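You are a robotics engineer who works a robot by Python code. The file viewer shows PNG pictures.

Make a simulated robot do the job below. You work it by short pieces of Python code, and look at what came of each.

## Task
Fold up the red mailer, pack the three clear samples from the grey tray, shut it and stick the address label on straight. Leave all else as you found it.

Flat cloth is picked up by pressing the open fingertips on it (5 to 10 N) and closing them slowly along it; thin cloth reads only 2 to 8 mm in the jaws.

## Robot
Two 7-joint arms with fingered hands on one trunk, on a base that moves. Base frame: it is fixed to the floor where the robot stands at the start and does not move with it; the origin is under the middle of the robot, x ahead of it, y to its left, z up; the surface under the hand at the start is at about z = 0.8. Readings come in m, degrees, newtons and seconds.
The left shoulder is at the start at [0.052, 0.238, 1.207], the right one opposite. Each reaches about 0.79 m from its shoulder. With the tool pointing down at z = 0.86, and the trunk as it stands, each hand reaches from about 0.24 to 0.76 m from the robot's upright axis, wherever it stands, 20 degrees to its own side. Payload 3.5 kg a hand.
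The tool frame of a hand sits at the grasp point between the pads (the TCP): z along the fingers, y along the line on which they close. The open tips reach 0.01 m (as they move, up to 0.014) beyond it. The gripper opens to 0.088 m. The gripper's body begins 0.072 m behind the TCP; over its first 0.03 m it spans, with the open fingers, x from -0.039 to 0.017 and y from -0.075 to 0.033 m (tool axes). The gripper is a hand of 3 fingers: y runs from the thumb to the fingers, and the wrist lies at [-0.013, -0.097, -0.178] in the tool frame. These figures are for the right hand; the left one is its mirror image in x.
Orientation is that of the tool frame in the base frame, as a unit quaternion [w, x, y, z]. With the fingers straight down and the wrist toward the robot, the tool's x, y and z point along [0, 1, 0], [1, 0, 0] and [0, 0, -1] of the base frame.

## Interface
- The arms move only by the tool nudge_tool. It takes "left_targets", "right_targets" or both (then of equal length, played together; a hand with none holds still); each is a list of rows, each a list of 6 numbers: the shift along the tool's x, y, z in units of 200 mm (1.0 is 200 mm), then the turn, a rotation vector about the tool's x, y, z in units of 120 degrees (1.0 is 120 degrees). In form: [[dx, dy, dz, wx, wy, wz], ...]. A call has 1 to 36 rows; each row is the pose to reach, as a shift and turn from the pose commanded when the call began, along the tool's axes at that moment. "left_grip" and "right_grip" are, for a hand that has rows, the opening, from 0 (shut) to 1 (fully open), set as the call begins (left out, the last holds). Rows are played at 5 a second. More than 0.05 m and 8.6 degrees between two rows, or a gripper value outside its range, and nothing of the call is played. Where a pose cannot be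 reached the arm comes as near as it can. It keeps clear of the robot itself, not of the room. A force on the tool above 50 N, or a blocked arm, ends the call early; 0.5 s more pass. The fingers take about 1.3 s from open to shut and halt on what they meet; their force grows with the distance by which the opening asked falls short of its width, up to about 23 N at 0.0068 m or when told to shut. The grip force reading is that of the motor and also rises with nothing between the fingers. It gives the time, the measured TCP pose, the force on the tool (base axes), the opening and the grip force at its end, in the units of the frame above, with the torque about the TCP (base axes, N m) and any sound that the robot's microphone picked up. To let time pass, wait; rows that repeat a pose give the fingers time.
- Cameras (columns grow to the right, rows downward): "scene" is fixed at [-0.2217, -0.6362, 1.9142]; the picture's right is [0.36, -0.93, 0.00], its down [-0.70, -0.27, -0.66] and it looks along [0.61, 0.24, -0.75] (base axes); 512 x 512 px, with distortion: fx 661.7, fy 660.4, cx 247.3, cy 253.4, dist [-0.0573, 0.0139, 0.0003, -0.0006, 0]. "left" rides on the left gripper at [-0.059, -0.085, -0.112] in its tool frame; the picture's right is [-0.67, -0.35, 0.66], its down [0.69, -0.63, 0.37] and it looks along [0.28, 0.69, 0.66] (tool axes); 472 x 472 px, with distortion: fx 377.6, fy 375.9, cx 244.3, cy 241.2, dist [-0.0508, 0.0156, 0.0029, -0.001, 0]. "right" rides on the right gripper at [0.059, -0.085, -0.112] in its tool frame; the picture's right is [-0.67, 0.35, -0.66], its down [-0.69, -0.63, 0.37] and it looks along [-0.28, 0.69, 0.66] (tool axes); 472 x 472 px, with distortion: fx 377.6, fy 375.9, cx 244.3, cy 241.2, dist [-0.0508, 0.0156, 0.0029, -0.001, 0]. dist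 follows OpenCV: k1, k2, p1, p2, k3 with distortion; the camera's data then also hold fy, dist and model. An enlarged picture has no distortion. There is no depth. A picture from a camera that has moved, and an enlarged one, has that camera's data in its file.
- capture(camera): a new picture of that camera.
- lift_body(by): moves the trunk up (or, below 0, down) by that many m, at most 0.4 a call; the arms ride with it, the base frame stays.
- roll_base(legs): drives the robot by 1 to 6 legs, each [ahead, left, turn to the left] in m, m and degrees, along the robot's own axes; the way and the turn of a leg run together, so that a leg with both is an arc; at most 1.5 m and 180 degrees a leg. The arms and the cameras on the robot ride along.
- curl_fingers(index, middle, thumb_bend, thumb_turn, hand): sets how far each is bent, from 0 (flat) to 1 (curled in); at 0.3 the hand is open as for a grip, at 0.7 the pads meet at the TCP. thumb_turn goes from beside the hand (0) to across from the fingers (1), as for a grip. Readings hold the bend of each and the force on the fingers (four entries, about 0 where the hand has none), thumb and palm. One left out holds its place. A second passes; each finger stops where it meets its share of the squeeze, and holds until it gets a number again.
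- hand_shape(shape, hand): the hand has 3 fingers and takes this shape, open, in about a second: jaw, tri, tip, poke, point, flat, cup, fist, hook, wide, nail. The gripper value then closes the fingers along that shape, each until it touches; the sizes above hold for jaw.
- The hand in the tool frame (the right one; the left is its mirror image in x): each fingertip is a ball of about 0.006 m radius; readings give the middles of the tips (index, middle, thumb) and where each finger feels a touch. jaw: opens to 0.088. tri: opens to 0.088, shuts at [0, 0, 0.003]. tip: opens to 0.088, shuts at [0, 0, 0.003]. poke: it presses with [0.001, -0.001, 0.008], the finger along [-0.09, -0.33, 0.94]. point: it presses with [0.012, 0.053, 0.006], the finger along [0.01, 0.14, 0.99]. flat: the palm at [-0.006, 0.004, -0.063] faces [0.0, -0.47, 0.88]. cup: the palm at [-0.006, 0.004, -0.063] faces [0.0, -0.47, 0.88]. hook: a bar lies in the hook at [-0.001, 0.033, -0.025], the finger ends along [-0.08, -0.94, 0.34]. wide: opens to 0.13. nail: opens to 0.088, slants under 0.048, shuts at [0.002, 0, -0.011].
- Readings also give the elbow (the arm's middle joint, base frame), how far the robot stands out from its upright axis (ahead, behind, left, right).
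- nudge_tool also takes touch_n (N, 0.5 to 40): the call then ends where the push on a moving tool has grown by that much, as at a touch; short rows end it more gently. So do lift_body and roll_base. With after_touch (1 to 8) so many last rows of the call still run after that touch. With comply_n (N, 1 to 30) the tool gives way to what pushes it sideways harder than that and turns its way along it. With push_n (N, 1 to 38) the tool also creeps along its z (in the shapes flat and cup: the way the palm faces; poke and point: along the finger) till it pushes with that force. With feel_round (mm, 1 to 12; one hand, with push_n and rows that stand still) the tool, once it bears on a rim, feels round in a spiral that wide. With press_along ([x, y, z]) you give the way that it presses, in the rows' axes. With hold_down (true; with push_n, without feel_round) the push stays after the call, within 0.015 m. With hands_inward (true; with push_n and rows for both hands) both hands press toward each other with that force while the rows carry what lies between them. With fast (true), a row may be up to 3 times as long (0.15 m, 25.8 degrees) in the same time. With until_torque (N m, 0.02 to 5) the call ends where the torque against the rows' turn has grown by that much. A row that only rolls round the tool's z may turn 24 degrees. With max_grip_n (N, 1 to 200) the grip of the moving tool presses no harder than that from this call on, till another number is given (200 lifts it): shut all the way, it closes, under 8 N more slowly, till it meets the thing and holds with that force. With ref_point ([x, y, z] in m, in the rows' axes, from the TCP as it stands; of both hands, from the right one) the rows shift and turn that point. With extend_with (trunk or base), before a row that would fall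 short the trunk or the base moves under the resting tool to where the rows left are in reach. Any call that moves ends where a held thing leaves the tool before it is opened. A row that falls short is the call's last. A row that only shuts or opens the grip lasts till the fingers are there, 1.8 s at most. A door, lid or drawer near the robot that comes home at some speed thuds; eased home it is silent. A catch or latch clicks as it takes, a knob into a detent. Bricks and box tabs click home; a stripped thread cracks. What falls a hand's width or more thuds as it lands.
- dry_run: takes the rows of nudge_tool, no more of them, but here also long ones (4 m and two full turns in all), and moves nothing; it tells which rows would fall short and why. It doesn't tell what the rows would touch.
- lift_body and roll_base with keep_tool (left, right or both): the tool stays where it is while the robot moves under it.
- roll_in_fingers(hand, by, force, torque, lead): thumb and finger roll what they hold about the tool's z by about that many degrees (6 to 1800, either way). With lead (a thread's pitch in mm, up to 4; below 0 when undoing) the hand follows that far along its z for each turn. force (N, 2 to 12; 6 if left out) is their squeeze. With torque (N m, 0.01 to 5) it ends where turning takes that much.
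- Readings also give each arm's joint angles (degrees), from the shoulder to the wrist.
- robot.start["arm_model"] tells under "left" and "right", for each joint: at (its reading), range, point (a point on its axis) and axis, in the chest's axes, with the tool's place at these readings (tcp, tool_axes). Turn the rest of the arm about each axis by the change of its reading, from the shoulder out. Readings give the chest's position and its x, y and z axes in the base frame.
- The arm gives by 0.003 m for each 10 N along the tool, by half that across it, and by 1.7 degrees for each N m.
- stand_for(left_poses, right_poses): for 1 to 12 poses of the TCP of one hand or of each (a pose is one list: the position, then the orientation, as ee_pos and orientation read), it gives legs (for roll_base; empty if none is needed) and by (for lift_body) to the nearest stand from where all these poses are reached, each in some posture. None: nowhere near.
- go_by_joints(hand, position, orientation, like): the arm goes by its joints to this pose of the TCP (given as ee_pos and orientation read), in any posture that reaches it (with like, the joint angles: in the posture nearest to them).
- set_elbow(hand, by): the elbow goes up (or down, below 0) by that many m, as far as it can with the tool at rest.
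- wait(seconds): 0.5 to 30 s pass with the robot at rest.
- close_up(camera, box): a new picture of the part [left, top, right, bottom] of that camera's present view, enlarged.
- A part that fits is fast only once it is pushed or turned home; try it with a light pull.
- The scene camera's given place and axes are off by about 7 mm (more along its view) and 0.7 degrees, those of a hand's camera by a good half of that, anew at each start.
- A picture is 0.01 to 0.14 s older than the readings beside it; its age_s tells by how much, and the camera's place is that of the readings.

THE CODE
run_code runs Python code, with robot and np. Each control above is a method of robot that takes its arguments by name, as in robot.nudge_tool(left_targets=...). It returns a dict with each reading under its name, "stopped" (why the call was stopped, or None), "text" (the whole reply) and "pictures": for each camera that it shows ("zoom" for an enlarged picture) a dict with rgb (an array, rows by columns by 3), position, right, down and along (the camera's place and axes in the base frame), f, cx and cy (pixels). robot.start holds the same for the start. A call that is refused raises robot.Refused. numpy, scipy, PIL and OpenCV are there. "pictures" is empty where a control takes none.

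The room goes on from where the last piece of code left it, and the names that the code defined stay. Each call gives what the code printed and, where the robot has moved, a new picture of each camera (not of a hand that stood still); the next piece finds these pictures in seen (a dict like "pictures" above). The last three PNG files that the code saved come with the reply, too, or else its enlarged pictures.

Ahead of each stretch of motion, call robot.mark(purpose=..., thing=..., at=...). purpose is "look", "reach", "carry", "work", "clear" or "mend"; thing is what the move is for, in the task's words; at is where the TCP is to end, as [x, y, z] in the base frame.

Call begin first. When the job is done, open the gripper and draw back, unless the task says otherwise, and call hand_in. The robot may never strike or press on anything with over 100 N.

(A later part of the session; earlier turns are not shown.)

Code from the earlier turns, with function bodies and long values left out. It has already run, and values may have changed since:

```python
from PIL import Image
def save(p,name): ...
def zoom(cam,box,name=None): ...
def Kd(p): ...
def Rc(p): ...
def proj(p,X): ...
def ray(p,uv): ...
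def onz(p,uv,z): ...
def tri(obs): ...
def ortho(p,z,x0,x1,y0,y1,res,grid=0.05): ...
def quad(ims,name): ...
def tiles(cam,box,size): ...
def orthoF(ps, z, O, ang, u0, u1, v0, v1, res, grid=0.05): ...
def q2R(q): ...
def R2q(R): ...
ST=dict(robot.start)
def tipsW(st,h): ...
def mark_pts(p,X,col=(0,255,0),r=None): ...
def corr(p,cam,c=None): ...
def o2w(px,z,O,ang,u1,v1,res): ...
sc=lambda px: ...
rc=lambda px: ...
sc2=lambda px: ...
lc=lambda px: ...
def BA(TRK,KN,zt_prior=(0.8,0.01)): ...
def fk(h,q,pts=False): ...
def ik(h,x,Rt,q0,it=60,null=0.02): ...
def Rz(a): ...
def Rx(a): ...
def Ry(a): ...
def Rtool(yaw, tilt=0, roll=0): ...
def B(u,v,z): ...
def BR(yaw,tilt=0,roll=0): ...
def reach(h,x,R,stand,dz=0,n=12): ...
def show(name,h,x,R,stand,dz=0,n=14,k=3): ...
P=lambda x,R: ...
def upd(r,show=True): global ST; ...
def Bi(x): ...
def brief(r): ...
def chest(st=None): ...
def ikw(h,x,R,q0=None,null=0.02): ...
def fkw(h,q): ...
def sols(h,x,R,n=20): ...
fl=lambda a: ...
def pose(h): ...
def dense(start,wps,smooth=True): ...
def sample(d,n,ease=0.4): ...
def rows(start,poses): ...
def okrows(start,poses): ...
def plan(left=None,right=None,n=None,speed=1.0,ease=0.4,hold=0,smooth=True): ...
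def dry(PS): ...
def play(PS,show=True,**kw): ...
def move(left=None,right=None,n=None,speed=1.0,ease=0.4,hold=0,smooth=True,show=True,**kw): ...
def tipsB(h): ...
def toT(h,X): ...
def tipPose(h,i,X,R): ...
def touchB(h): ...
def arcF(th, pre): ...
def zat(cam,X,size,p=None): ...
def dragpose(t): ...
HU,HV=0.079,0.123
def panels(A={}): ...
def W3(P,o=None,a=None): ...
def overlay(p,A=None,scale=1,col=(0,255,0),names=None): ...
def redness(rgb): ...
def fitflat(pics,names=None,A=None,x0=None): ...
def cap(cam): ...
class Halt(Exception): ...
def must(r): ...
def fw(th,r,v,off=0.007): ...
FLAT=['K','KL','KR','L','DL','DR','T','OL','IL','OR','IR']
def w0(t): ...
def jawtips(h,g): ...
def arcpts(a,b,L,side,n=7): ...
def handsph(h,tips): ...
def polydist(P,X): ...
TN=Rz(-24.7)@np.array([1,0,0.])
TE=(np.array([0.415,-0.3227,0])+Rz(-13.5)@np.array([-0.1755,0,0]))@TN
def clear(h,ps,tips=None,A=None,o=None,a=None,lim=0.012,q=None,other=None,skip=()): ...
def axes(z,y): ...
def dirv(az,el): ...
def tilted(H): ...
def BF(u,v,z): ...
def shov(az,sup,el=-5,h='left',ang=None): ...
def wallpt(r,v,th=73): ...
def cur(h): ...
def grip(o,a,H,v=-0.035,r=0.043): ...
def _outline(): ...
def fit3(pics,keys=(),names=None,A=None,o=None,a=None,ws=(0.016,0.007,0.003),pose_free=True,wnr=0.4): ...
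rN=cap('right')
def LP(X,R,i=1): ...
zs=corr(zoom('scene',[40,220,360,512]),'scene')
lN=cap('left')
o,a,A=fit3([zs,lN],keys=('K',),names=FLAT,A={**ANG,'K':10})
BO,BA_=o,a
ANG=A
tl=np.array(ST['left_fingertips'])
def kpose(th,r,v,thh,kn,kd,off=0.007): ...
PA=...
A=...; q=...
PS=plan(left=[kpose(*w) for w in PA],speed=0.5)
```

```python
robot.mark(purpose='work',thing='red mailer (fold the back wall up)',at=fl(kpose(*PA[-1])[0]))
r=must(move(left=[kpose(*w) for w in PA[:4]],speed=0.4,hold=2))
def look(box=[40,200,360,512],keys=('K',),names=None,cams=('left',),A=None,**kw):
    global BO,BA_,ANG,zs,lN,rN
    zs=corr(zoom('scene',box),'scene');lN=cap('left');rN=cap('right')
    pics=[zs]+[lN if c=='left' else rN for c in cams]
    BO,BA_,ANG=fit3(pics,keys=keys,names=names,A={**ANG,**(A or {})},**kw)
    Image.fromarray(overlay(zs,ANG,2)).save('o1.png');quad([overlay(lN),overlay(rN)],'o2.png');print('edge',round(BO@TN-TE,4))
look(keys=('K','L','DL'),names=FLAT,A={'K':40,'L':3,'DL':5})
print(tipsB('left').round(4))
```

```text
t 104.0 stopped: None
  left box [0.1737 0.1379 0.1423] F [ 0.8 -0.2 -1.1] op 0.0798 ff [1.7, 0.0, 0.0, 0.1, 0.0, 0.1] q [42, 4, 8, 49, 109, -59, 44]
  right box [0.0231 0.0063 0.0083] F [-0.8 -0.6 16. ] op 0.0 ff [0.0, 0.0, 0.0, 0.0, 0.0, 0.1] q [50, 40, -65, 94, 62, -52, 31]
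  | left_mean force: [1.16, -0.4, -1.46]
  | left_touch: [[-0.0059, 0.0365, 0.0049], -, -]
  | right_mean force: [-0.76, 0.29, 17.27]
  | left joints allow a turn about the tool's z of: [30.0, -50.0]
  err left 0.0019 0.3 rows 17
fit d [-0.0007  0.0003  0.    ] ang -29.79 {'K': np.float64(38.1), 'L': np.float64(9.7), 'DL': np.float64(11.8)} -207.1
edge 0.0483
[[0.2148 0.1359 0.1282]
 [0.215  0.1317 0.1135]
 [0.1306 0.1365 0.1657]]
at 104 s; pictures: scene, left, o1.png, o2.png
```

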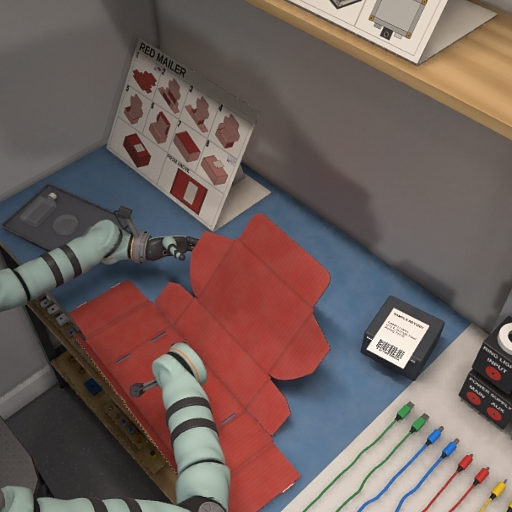

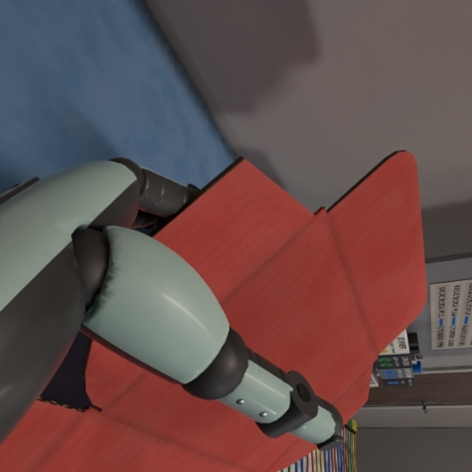

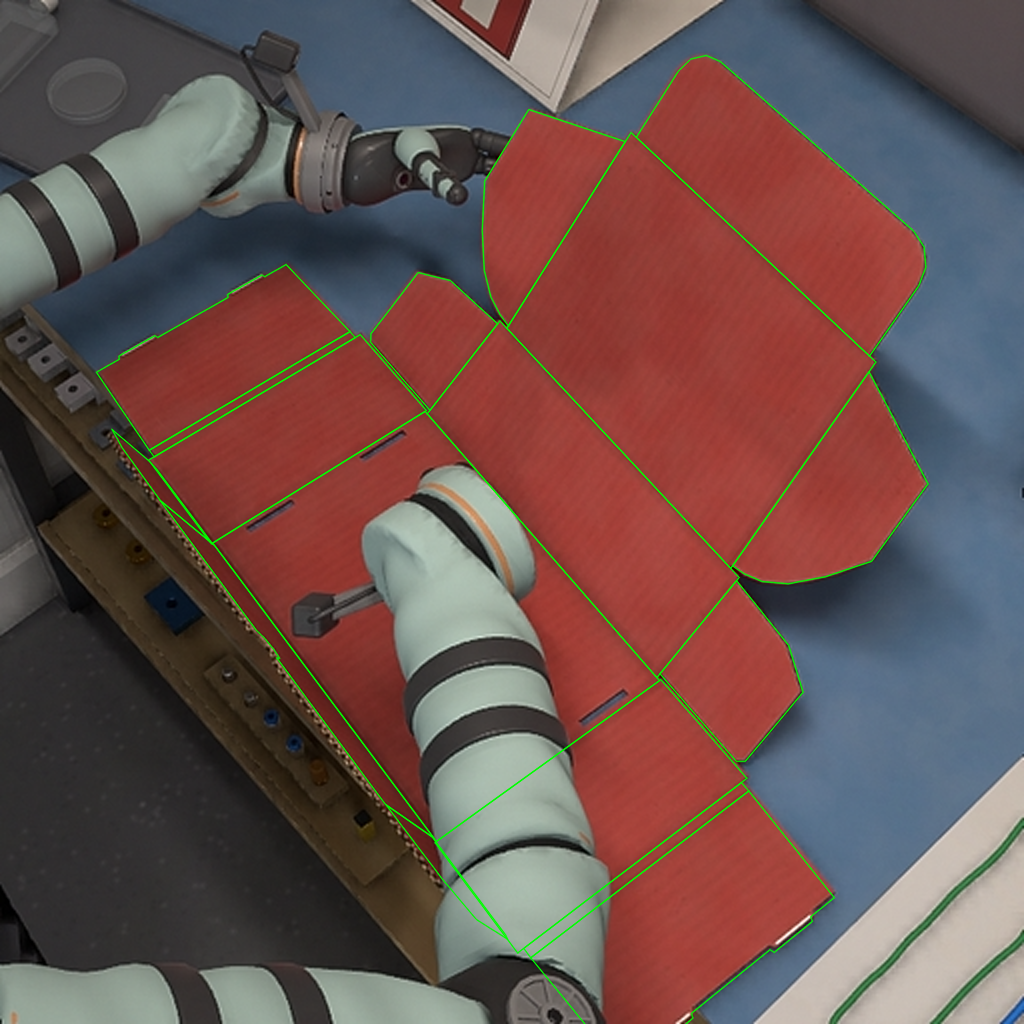

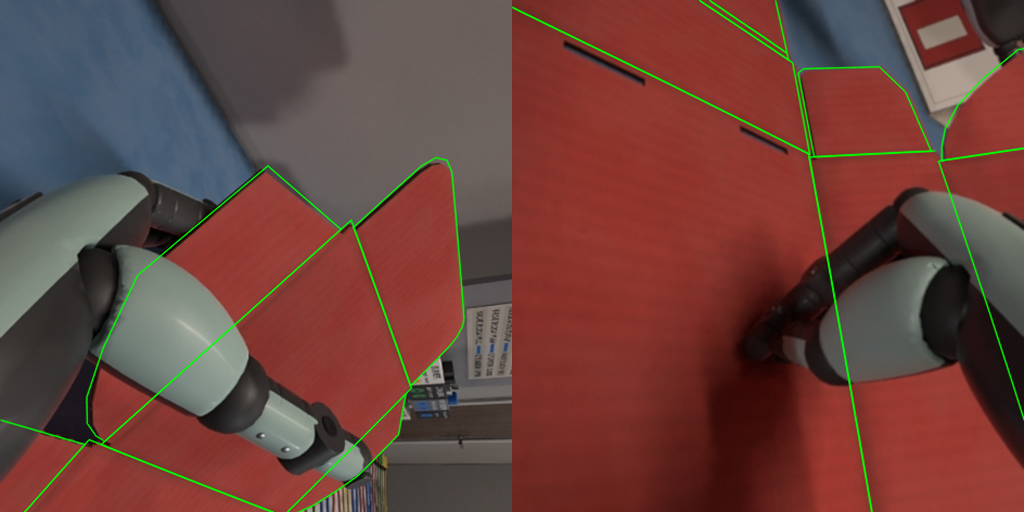

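```python
PA2=[(60,0.19,0.133,72,0.10,0.2),(80,0.19,0.132,84,0.12,0.1),(100,0.19,0.132,95,0.16,0.0)]
q=np.array(ST['left_joint angles'])
for w in PA2:
    ps=kpose(*w);q,e=ikw('left',*ps,q);A={**ANG,'K':w[0]-6}
    print(w[0],q.round(),round(e,3),clear('left',ps,A=A,q=q,other=('right',pose('right'),None),lim=0.008),clear('right',pose('right'),A=A,lim=0.012,skip=('indextip','middletip','thumbtip')))
r=must(move(left=[kpose(*w) for w in PA2],speed=0.5,hold=2))
look(keys=('K','L','DL'),names=FLAT,A={'K':93})
```

```text
60 [ 39.   6.   7.  59. 111. -67.  42.] 0.0 {'indextip-DL': 3, 'middle-DL': 8} {}
80 [ 30.   7.   5.  76. 113. -73.  39.] 0.0 {'indextip-DL': 3, 'middle-DL': 7} {}
100 [ 20.   7.   4.  90. 114. -78.  33.] 0.0 {'indextip-DL': 3, 'middle-DL': 7, 'middletip-DL': 7} {}
t 110.3 stopped: None
  left box [0.0124 0.1425 0.1785] F [0.8 0.1 0.6] op 0.0801 ff [1.1, 0.0, 0.0, 0.1, 0.1, 0.0] q [20, 14, -2, 90, 119, -70, 29]
  right box [0.0238 0.0061 0.0083] F [-0.3 -0.6 16.8] op 0.0 ff [0.0, 0.1, 0.1, 0.1, 0.1, 0.0] q [50, 40, -65, 94, 62, -52, 30]
  | left_mean force: [0.98, -0.49, 0.03]
  | left_touch: [[-0.0041, 0.0349, 0.0049], -, -]
  | right_mean force: [-0.53, -0.12, 16.61]
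  | left joints allow a turn about the tool's z of: [70.0, -130.0]
  err left 0.0025 0.5 rows 14
fit d [0.001  0.0005 0.    ] ang -29.71 {'K': np.float64(97.3), 'L': np.float64(6.8), 'DL': np.float64(4.2)} -95.0
edge 0.0493
at 111 s; pictures: scene, left, o1.png, o2.png
```

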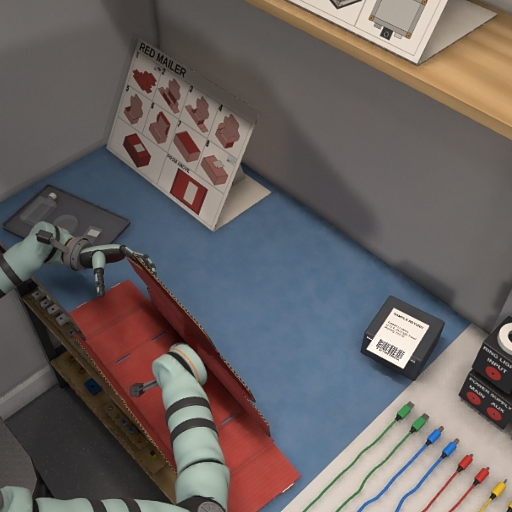

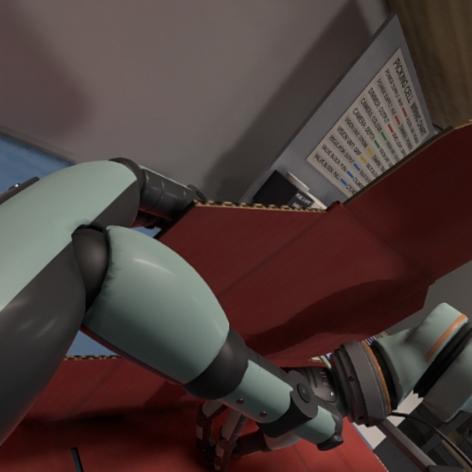

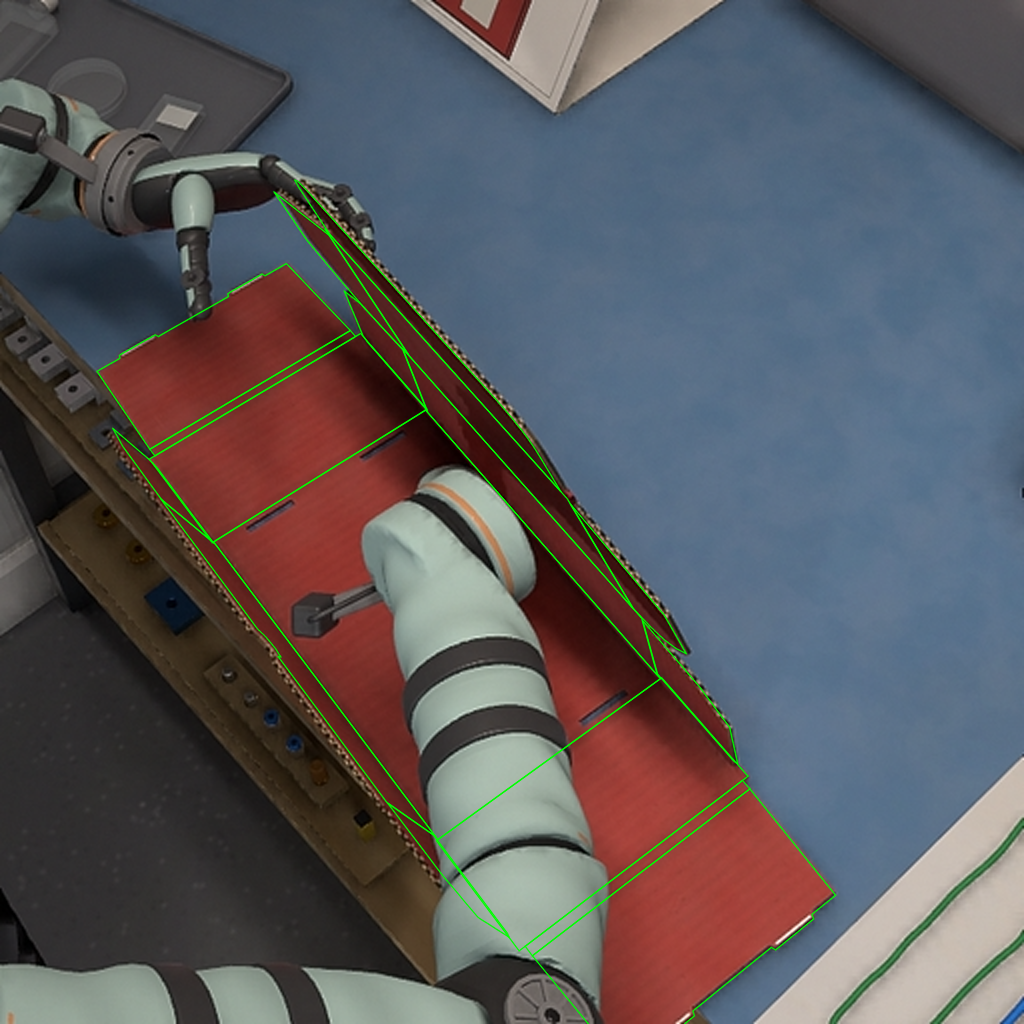

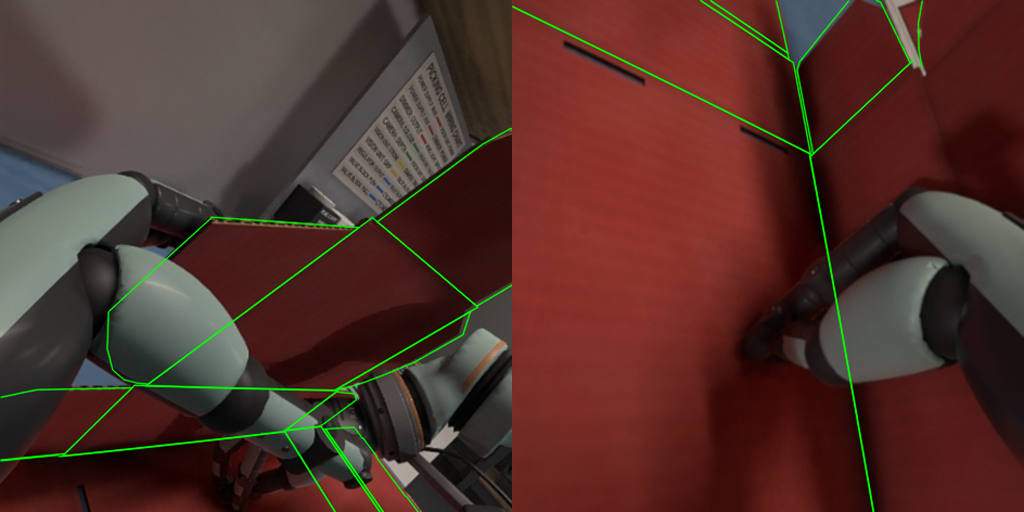

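```python
back=[(80,0.19,0.132,84,0.12,0.1),(60,0.19,0.133,72,0.10,0.2),(39,0.185,0.135,60,0.10,0.38)]
r=must(move(left=[kpose(*w) for w in back],speed=0.7,hold=1))
pR=(B(0.025,-0.225,0.018),BR(68,10))
for K in(100,120,135): print(K,clear('right',pR,A={**ANG,'K':K,'L':8,'DL':0},lim=0.025,skip=('indextip','middletip','thumbtip')))
robot.mark(purpose='reach',thing='red mailer (hold the right side panel)',at=fl(pR[0]))
p,R=pose('right')
r=must(move(right=[(p+[0,0,0.022],R)],n=3,show=False))
PS=plan(right=[(B(0.022,-0.1,0.032),BR(58,5)),(B(0.025,-0.21,0.028),BR(67,9)),pR],speed=0.7,hold=1);dry(PS)
r=must(play(PS))
robot.mark(purpose='work',thing='red mailer (hold the right side panel)',at=fl(pR[0]))
r=must(move(right=[cur('right')],n=7,push_n=24,hold_down=True))
look(keys=('K','L','DL'),names=FLAT,A={'K':36,'L':3,'DL':3})
```

```text
t 115.4 stopped: None
  left box [0.1878 0.1358 0.1275] F [ 1.  -0.1 -0.2] op 0.0819 ff [0.1, 0.0, 0.0, 0.1, 0.1, 0.0] q [46, 8, -2, 41, 119, -52, 40]
  right box [0.0228 0.0055 0.0083] F [-0.5 -0.2 16.3] op 0.0 ff [0.0, 0.1, 0.1, 0.0, 0.0, 0.0] q [50, 40, -65, 94, 62, -52, 30]
  | left joints allow a turn about the tool's z of: [30.0, -40.0]
  err left 0.0009 0.2 rows 11
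100 {'thumb-IR': 22, 'thumb-table': 24}
120 {'index-KR': 23, 'middle-KR': 15, 'thumb-IR': 22, 'thumb-table': 24}
135 {'index-KR': 18, 'middle-KR': 15, 'thumb-IR': 22, 'thumb-table': 24}
dry: every row is in reach
right fingertips at the last pose, as now bent (base frame): [[0.216, -0.46, 0.816], [0.232, -0.463, 0.816], [0.227, -0.458, 0.819]]
t 119.3 stopped: None
  left box [0.1893 0.1346 0.1276] F [0.7 0.6 0.2] op 0.0819 ff [0.0, 0.0, 0.0, 0.1, 0.1, 0.0] q [46, 8, -2, 41, 119, -52, 40]
  right box [ 0.0252 -0.2252  0.0162] F [-0.2  0.4  0. ] op 0.0 ff [0.0, 0.0, 0.1, 0.0, 0.1, 0.0] q [32, 67, -49, 88, 128, -44, -57]
  | right joints allow a turn about the tool's z of: [20.0, -200.0]
  err right 0.0018 0.5 rows 10
t 120.9 stopped: None
  left box [0.1863 0.1362 0.1285] F [-1.5 -0.5  0.6] op 0.0819 ff [0.0, 0.1, 0.0, 0.0, 0.1, 0.1] q [46, 8, -2, 40, 119, -52, 40]
  right box [ 0.026  -0.2216  0.0103] F [-3.9 -3.  23.5] op 0.0 ff [0.0, 0.1, 0.1, 0.0, 0.1, 0.1] q [32, 65, -49, 86, 128, -44, -58]
  | left_mean force: [0.26, -0.07, 0.03]
  | right_mean force: [-2.86, -0.85, 15.55]
  | right joints allow a turn about the tool's z of: [20.0, -200.0]
  err right 0.007 0.4 rows 7
fit d [-0.0015 -0.0008  0.    ] ang -29.74 {'K': np.float64(39.3), 'L': np.float64(2.5), 'DL': np.float64(4.4)} -200.7
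edge 0.0478
at 121 s; pictures: scene, right, left, o1.png, o2.png
```

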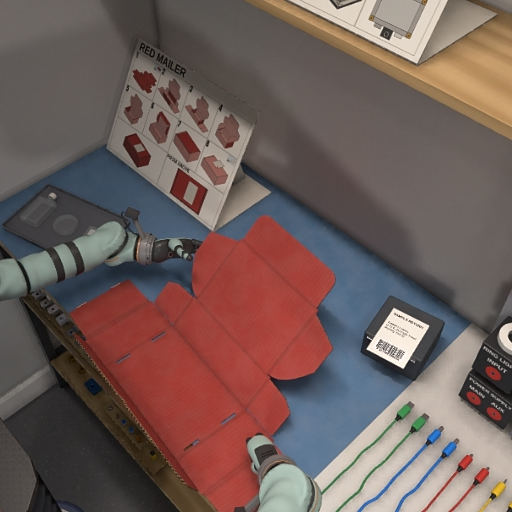

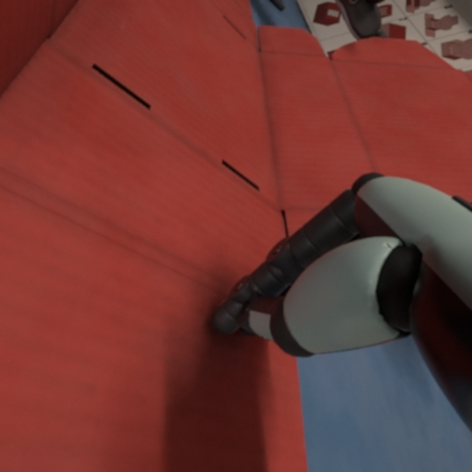

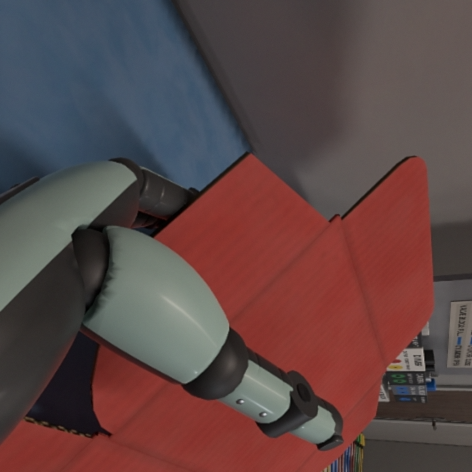

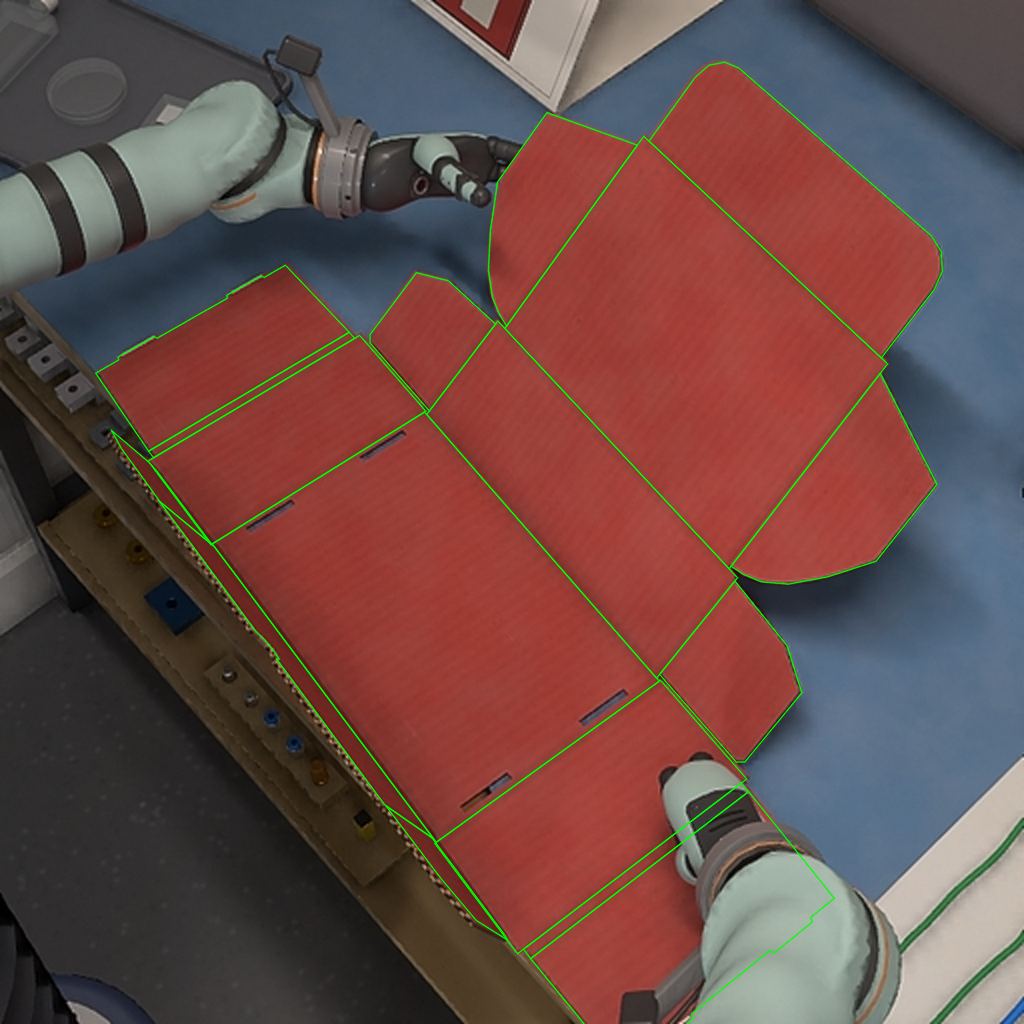

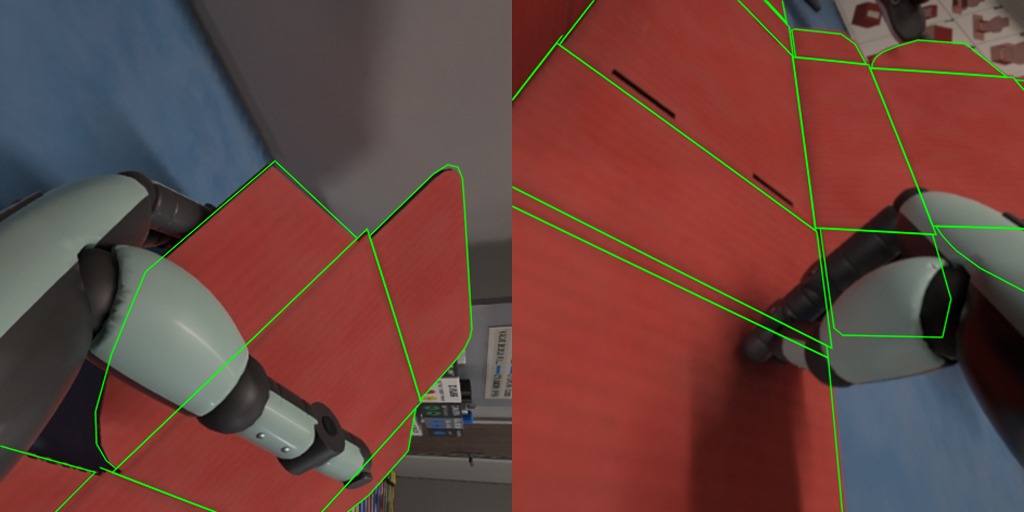

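```python
tl=np.array(ST['left_fingertips'])
PB=[(58,0.19,0.130,70,0.10,0.2),(80,0.192,0.128,82,0.14,0.05),(100,0.192,0.128,92,0.18,-0.05),(115,0.192,0.128,98,0.2,-0.05),(130,0.192,0.128,104,0.24,-0.05),(144,0.192,0.128,110,0.28,-0.05)]
q=np.array(ST['left_joint angles'])
for w in PB:
    ps=kpose(*w);q,e=ikw('left',*ps,q);A={**ANG,'K':w[0]-4,'L':7,'DL':4}
    print(w[0],q.round(),round(e,3),clear('left',ps,A=A,q=q,lim=0.015))
robot.mark(purpose='work',thing='red mailer (crease the back wall)',at=fl(kpose(*PB[-1])[0]))
r=must(move(left=[kpose(*w) for w in PB[:4]],speed=0.6,hold=1))
look(keys=('K','L'),names=FLAT,A={'K':111,'L':7,'DL':4})
```

```text
58 [ 39.  12.  -5.  59. 118. -59.  42.] 0.0 {'indextip-L': 12, 'middletip-L': 10, 'index-DL': -2, 'indextip-DL': 1, 'middle-DL': -5, 'middletip-DL': 4, 'palm-DL': 9}
80 [ 31.  16.  -6.  77. 118. -65.  40.] 0.0 {'indextip-L': 10, 'middletip-L': 8, 'index-DL': 1, 'indextip-DL': 1, 'middle-DL': -5, 'middletip-DL': 2, 'palm-DL': 13}
100 [ 20.  19.  -7.  94. 114. -66.  36.] 0.0 {'indextip-L': 10, 'middletip-L': 8, 'index-DL': 3, 'indextip-DL': 1, 'middle-DL': -5, 'middletip-DL': 0, 'palm-DL': 14}
115 [ 11.  17.  -6. 102. 114. -67.  28.] 0.0 {'indextip-L': 10, 'middletip-L': 8, 'index-DL': 4, 'indextip-DL': 1, 'middle-DL': -6, 'middletip-DL': -2, 'palm-DL': 13}
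130 [  3.  15.  -5. 105. 116. -69.  17.] 0.0 {'indextip-L': 10, 'middletip-L': 8, 'index-DL': 6, 'indextip-DL': 1, 'middle-DL': -6, 'middletip-DL': -4, 'palm-DL': 14}
144 [ -3.  12.  -4. 104. 118. -72.   4.] 0.0 {'indextip-L': 10, 'middletip-L': 8, 'index-DL': 8, 'indextip-DL': 1, 'middle-DL': -5, 'middletip-DL': -6}
t 125.4 stopped: None
  left box [-0.0387  0.1387  0.1683] F [ 0.9 -0.3  0.2] op 0.0818 ff [1.0, 0.1, 0.1, 0.0, 0.1, 0.0] q [12, 19, -7, 102, 114, -65, 28]
  right box [ 0.028  -0.2197  0.0107] F [-1.  -1.  23.7] op 0.0 ff [0.0, 0.1, 0.1, 0.0, 0.1, 0.0] q [32, 65, -49, 86, 128, -44, -58]
  | left_touch: [[-0.0045, 0.0287, -0.0299], -, -]
  | left joints allow a turn about the tool's z of: [70.0, -140.0]
  err left 0.0021 0.4 rows 14
fit d [-0.002   0.0023  0.    ] ang -28.41 {'K': np.float64(110.8), 'L': np.float64(4.3)} -103.2
edge 0.0459
at 126 s; pictures: scene, left, o1.png, o2.png
```

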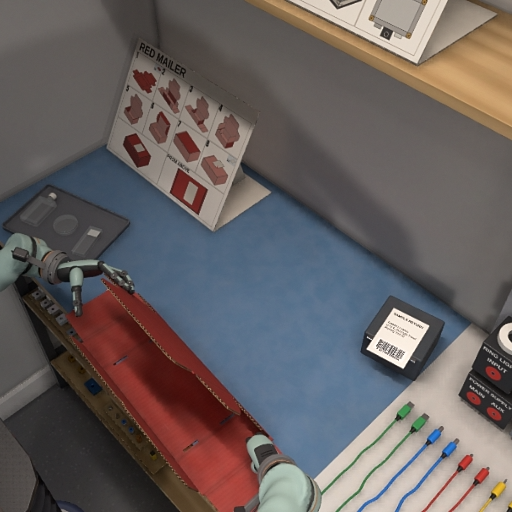

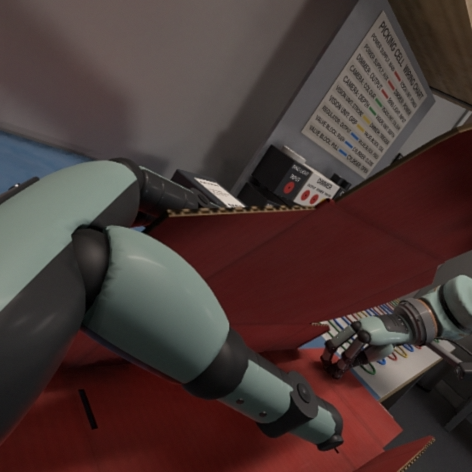

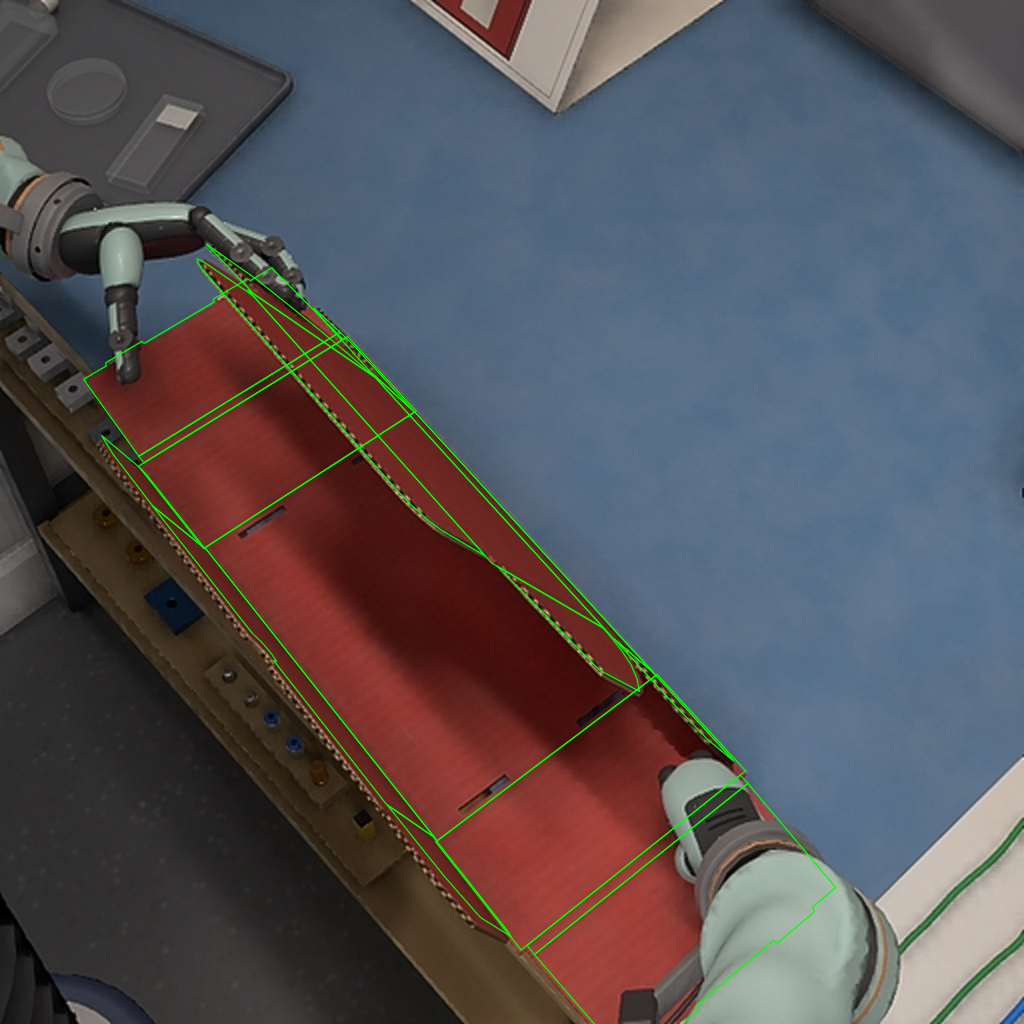

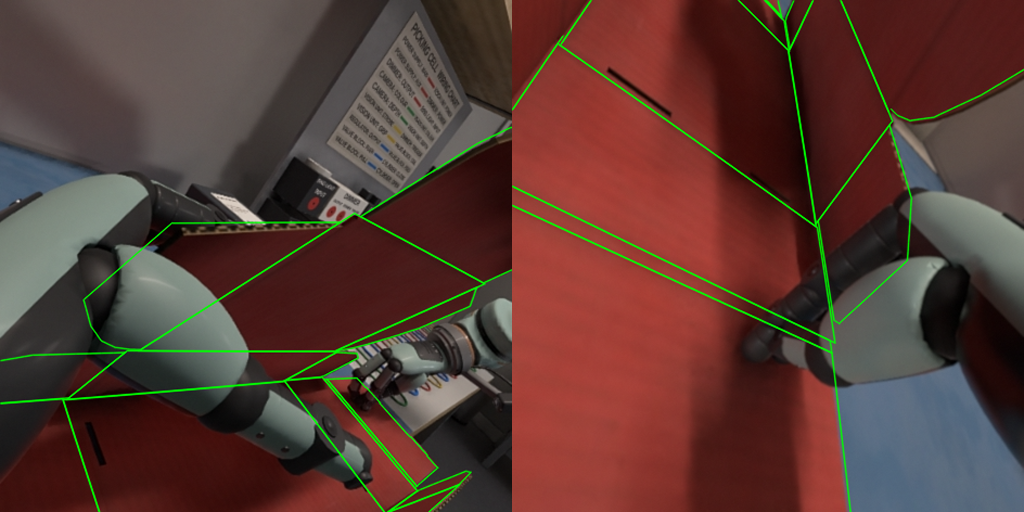

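```python
r=must(move(left=[kpose(*w) for w in [(130,0.192,0.128,104,0.24,-0.05),(143,0.192,0.128,110,0.28,-0.05)]],speed=0.5,hold=3))
look(keys=('K','L'),names=FLAT,A={'K':137,'L':8,'DL':8})
```

```text
t 128.1 stopped: None
  left box [-0.1113  0.1398  0.1052] F [2.  0.3 2.1] op 0.0829 ff [0.0, 2.2, 0.1, 0.1, 0.0, 0.0] q [-4, 13, -5, 106, 118, -70, 4]
  right box [ 0.0249 -0.2226  0.0107] F [-0.3 -0.9 23.9] op 0.0 ff [0.0, 0.5, 0.0, 0.0, 0.1, 0.0] q [32, 65, -49, 86, 128, -44, -58]
  | left_mean force: [1.28, -1.21, 1.38]
  | left_touch: [-, [0.0121, 0.0474, 0.0044], -]
  | right_mean force: [-0.77, -0.69, 23.39]
  | right_touch: [-, [-0.0079, 0.0372, -0.027], -]
  | left joints allow a turn about the tool's z of: [70.0, -160.0]
  err left 0.0017 0.7 rows 9
fit d [ 0.0008 -0.0023  0.    ] ang -28.15 {'K': np.float64(137.0), 'L': np.float64(11.7)} -106.0
edge 0.0466
at 128 s; pictures: scene, left, o1.png, o2.png
```

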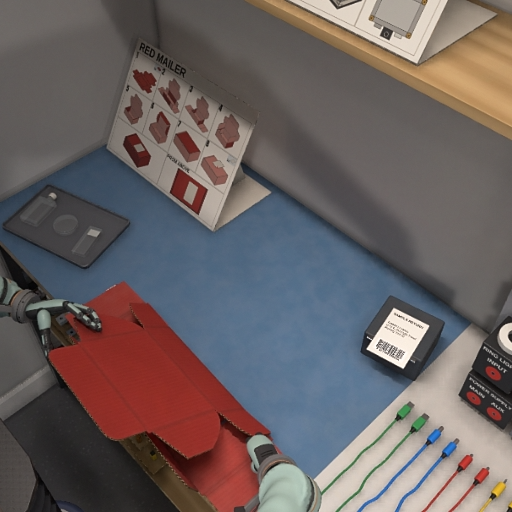

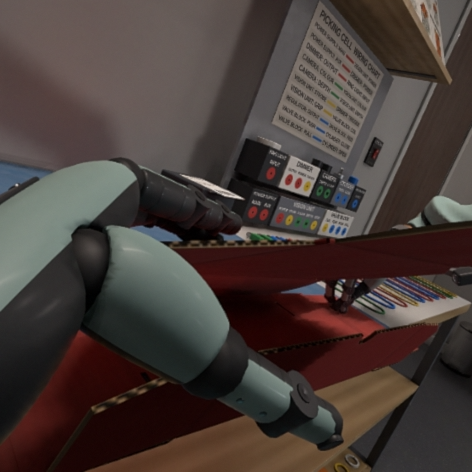

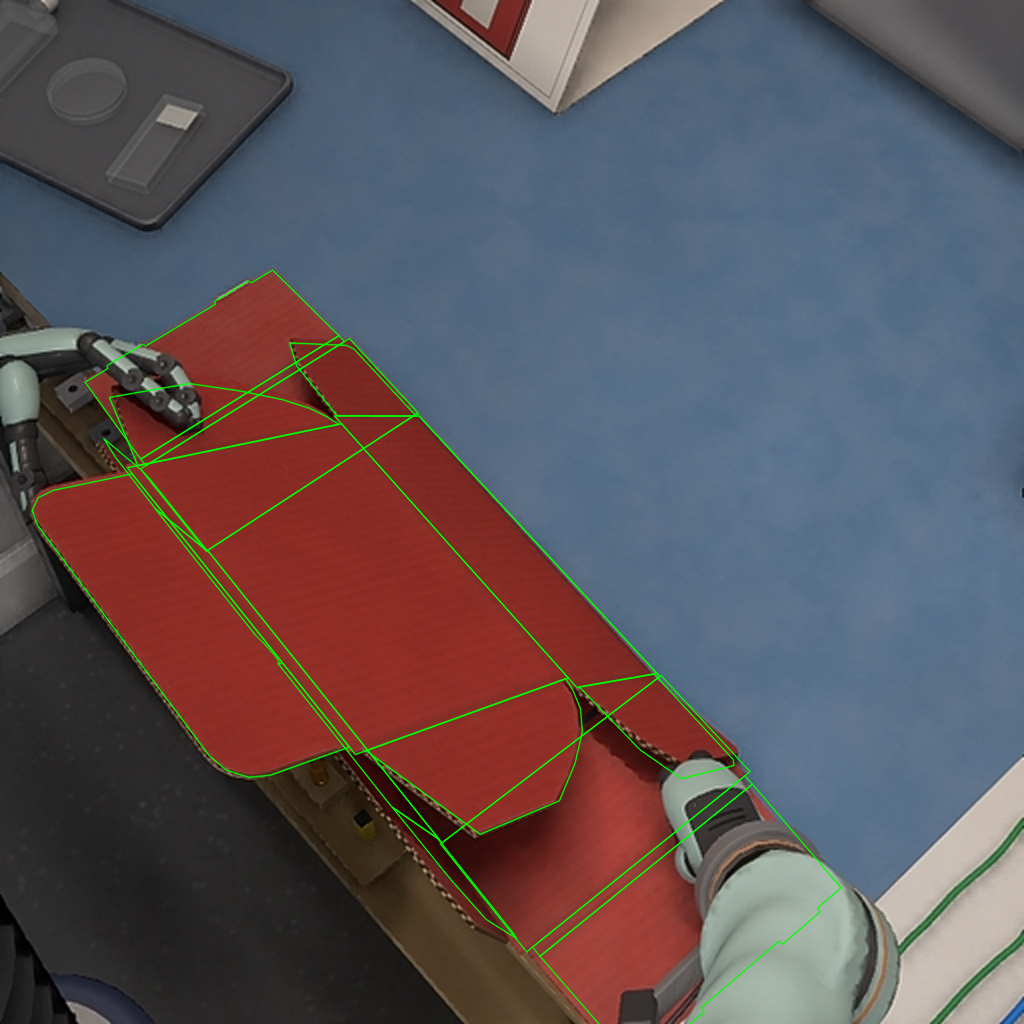

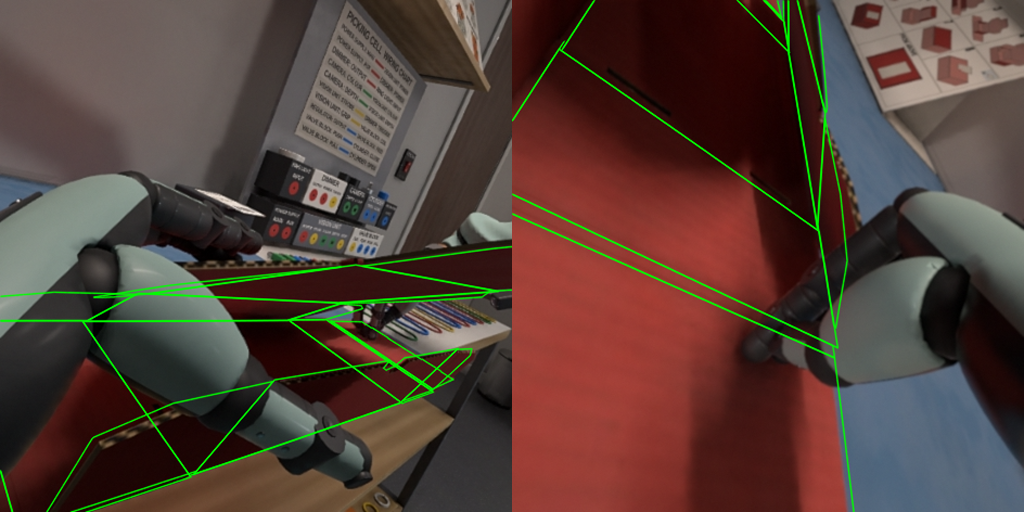

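```python
r=upd(robot.wait(seconds=4))
back=[(130,0.192,0.13,104,0.24,-0.05),(110,0.192,0.13,97,0.2,-0.05),(88,0.192,0.135,88,0.15,0.03),(66,0.188,0.145,76,0.10,0.15)]
r=must(move(left=[kpose(*w) for w in back],speed=0.7,hold=2))
look(keys=('K','L','DL'),names=FLAT,A={'K':72,'L':4,'DL':4})
```

```text
t 132.1 stopped: None
  left box [-0.1114  0.1426  0.1052] F [ 0.8 -0.6  2.7] op 0.0824 ff [0.0, 1.9, 0.0, 0.1, 0.0, 0.1] q [-4, 13, -5, 106, 118, -70, 4]
  right box [ 0.0231 -0.2204  0.0107] F [-1.  -1.5 22.1] op 0.0 ff [0.0, 0.6, 0.1, 0.1, 0.0, 0.0] q [32, 65, -49, 86, 128, -44, -58]
  | left_mean force: [1.44, -0.74, 1.53]
  | left_touch: [-, [0.012, 0.047, 0.0036], -]
  | right_mean force: [-1.02, -0.78, 23.32]
  | right_touch: [-, [-0.0081, 0.037, -0.0278], -]
t 134.6 stopped: None
  left box [0.1159 0.1481 0.1758] F [ 0.1 -0.5  0.7] op 0.0833 ff [0.0, 0.0, 0.0, 0.0, 0.0, 0.0] q [33, 15, -6, 69, 121, -59, 39]
  right box [ 0.0232 -0.2202  0.0107] F [-0.5 -1.3 24. ] op 0.0 ff [0.0, 0.1, 0.0, 0.0, 0.0, 0.0] q [32, 65, -49, 86, 128, -44, -58]
  | left_mean force: [0.74, 0.14, -0.29]
  | right_mean force: [-2.52, 0.16, 24.07]
  | left joints allow a turn about the tool's z of: [50.0, -90.0]
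  err left 0.0017 0.8 rows 12
fit d [-0.0027 -0.0001  0.    ] ang -28.5 {'K': np.float64(68.9), 'L': np.float64(2.4), 'DL': np.float64(3.3)} -165.3
edge 0.0439
at 135 s; pictures: scene, left, o1.png, o2.png
```

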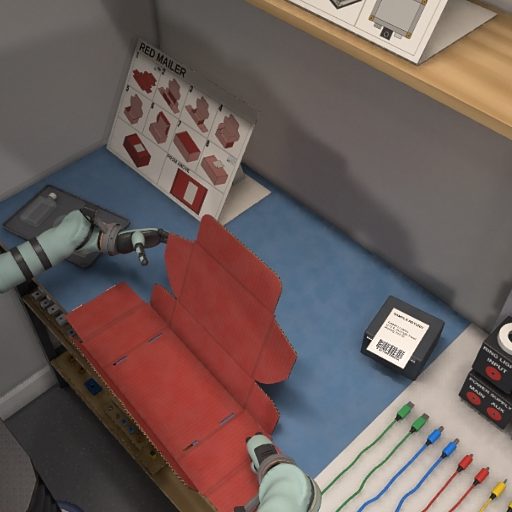

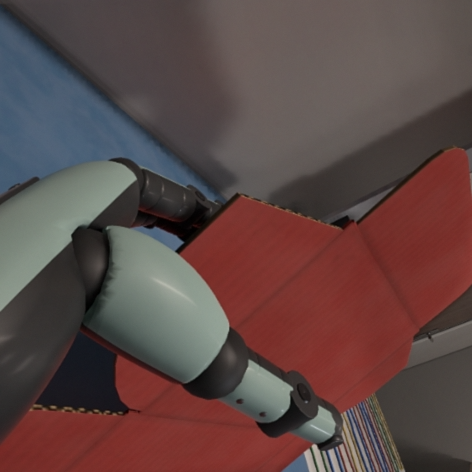

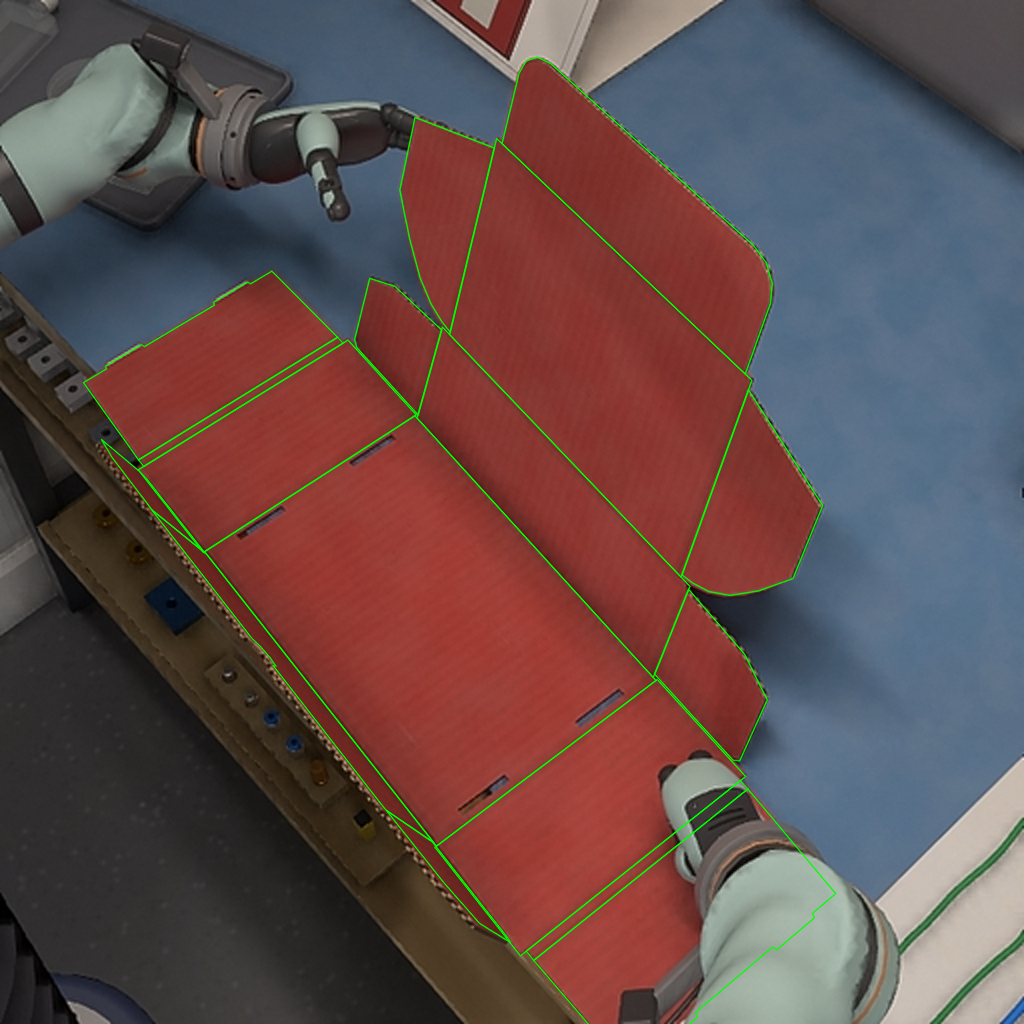

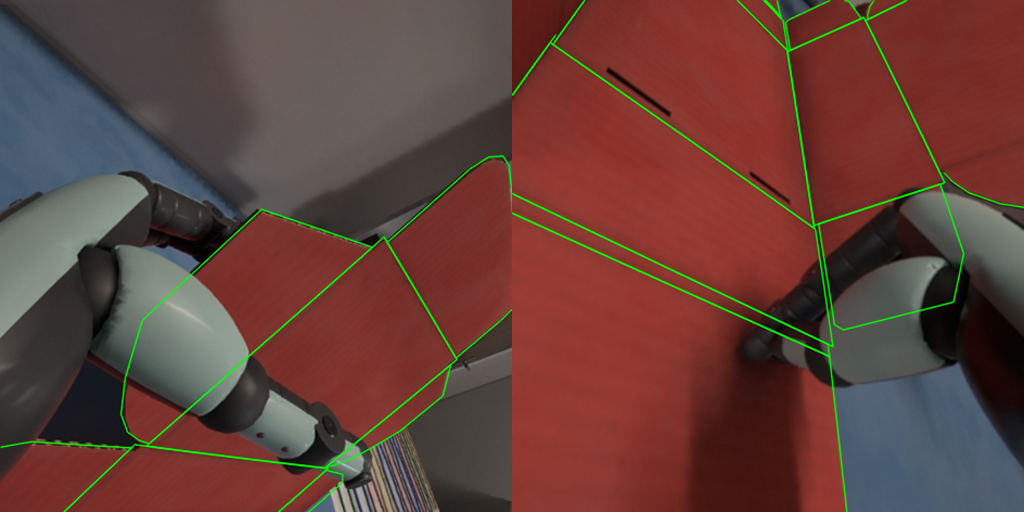

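```python
def ppose(name,A,a,s,R,tip,off=0.0075):
    panels(A);F=panels.FR[name];X=W3(F[1]+F[0]@np.array([a,s,-off]))[0];return (X-R@np.array(tip),R)
def chk(h,items,tips,other=None,lim=0.008,q=None):
    q=np.array(ST[h+'_joint angles']) if q is None else q
    for lab,ps,A in items:
        q,e=ikw(h,*ps,q);print(lab,Bi(ps[0]).round(3),q.round().astype(int),round(e,3),clear(h,ps,tips,A,q=q,other=other,lim=lim))
    return q
t6=jawtips('left',0.6);pHold=(B(0.015,-0.035,0.017),BR(55));oth=('right',pHold,None)
FLs=[]
for ph,az,sup,el in[(-16,-72,8,-18),(15,-72,8,-18),(45,-76,8,-18),(75,-82,8,-18),(105,-88,8,-20),(128,-94,8,-22),(148,-98,8,-24)]:
    A={**ANG,'F':73+12*np.cos(np.radians(ph))*(ph>0),'FL':ph}
    FLs.append((ph,ppose('FL',A,-0.037,0.05,shov(az,sup,el),t6[2]),{**A,'FL':max(ph,0)}))
q=chk('left',FLs,t6,oth)
KLs=[]
for ph,az,sup,el in[(-18,-84,35,-12),(15,-86,35,-12),(45,-86,42,-12),(75,-84,52,-14),(105,-80,58,-16),(128,-76,60,-18),(148,-74,60,-20)]:
    A={**ANG,'FL':73,'K':69+12*np.cos(np.radians(ph))*(ph>0),'KL':ph}
    KLs.append((ph,ppose('KL',A,0.04,0.05,shov(az,sup,el),t6[0]),{**A,'KL':max(ph,0)}))
q=chk('left',KLs,t6,oth,q=q)
```

```text
-16 [-0.081  0.182  0.028] [-12  17 -14 110  70 -33  40] 0.0 {'middletip-OL': 4, 'middletip-SL': 8, 'middletip-table': 7}
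15 [-0.048  0.186  0.036] [ -7  17 -12 107  69 -35  44] 0.0 {'thumbtip-FL': 0}
45 [-0.025  0.175  0.039] [  0  19 -14 102  73 -37  44] 0.0 {'thumbtip-FL': 0}
75 [-0.011  0.151  0.045] [  5  20 -17  98  78 -40  42] 0.0 {'thumbtip-FL': 0}
105 [-0.012  0.122  0.051] [  9  20 -20  98  78 -44  44] 0.0 {'thumbtip-FL': 0}
128 [-0.021  0.099  0.051] [ 12  20 -23  97  80 -47  43] 0.0 {'thumbtip-FL': 0}
148 [-0.034  0.083  0.047] [ 13  20 -25  98  80 -49  43] 0.0 {'thumbtip-FL': 0}
-18 [0.085 0.167 0.046] [ 26  22 -17  77  84 -53  72] 0.0 {'index-KL': 8, 'middle-KL': 3}
15 [0.05  0.173 0.057] [ 21  25 -17  87  85 -56  76] 0.0 {'index-KL': 3, 'indextip-KL': 0, 'middle-KL': -4, 'middletip-KL': -5}
45 [0.031 0.163 0.065] [ 20  27 -20  93  81 -60  92] 0.0 {'indextip-KL': 0, 'middle-KL': 7, 'middletip-KL': -3}
75 [0.023 0.14  0.076] [ 22  27 -23  99  75 -68 115] 0.0 {'indextip-KL': 0, 'middletip-KL': -1}
105 [0.028 0.112 0.083] [ 25  24 -26 101  68 -75 133] 0.0 {'indextip-KL': 0, 'middletip-KL': 2}
128 [0.039 0.09  0.083] [ 28  20 -28  99  62 -79 142] 0.0 {'indextip-KL': 0, 'middletip-KL': 4}
148 [0.052 0.075 0.078] [ 30  17 -29  96  57 -80 145] 0.0 {'indextip-KL': 0, 'middletip-KL': 5}
at 135 s; pictures: none, as the robot has not moved
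```

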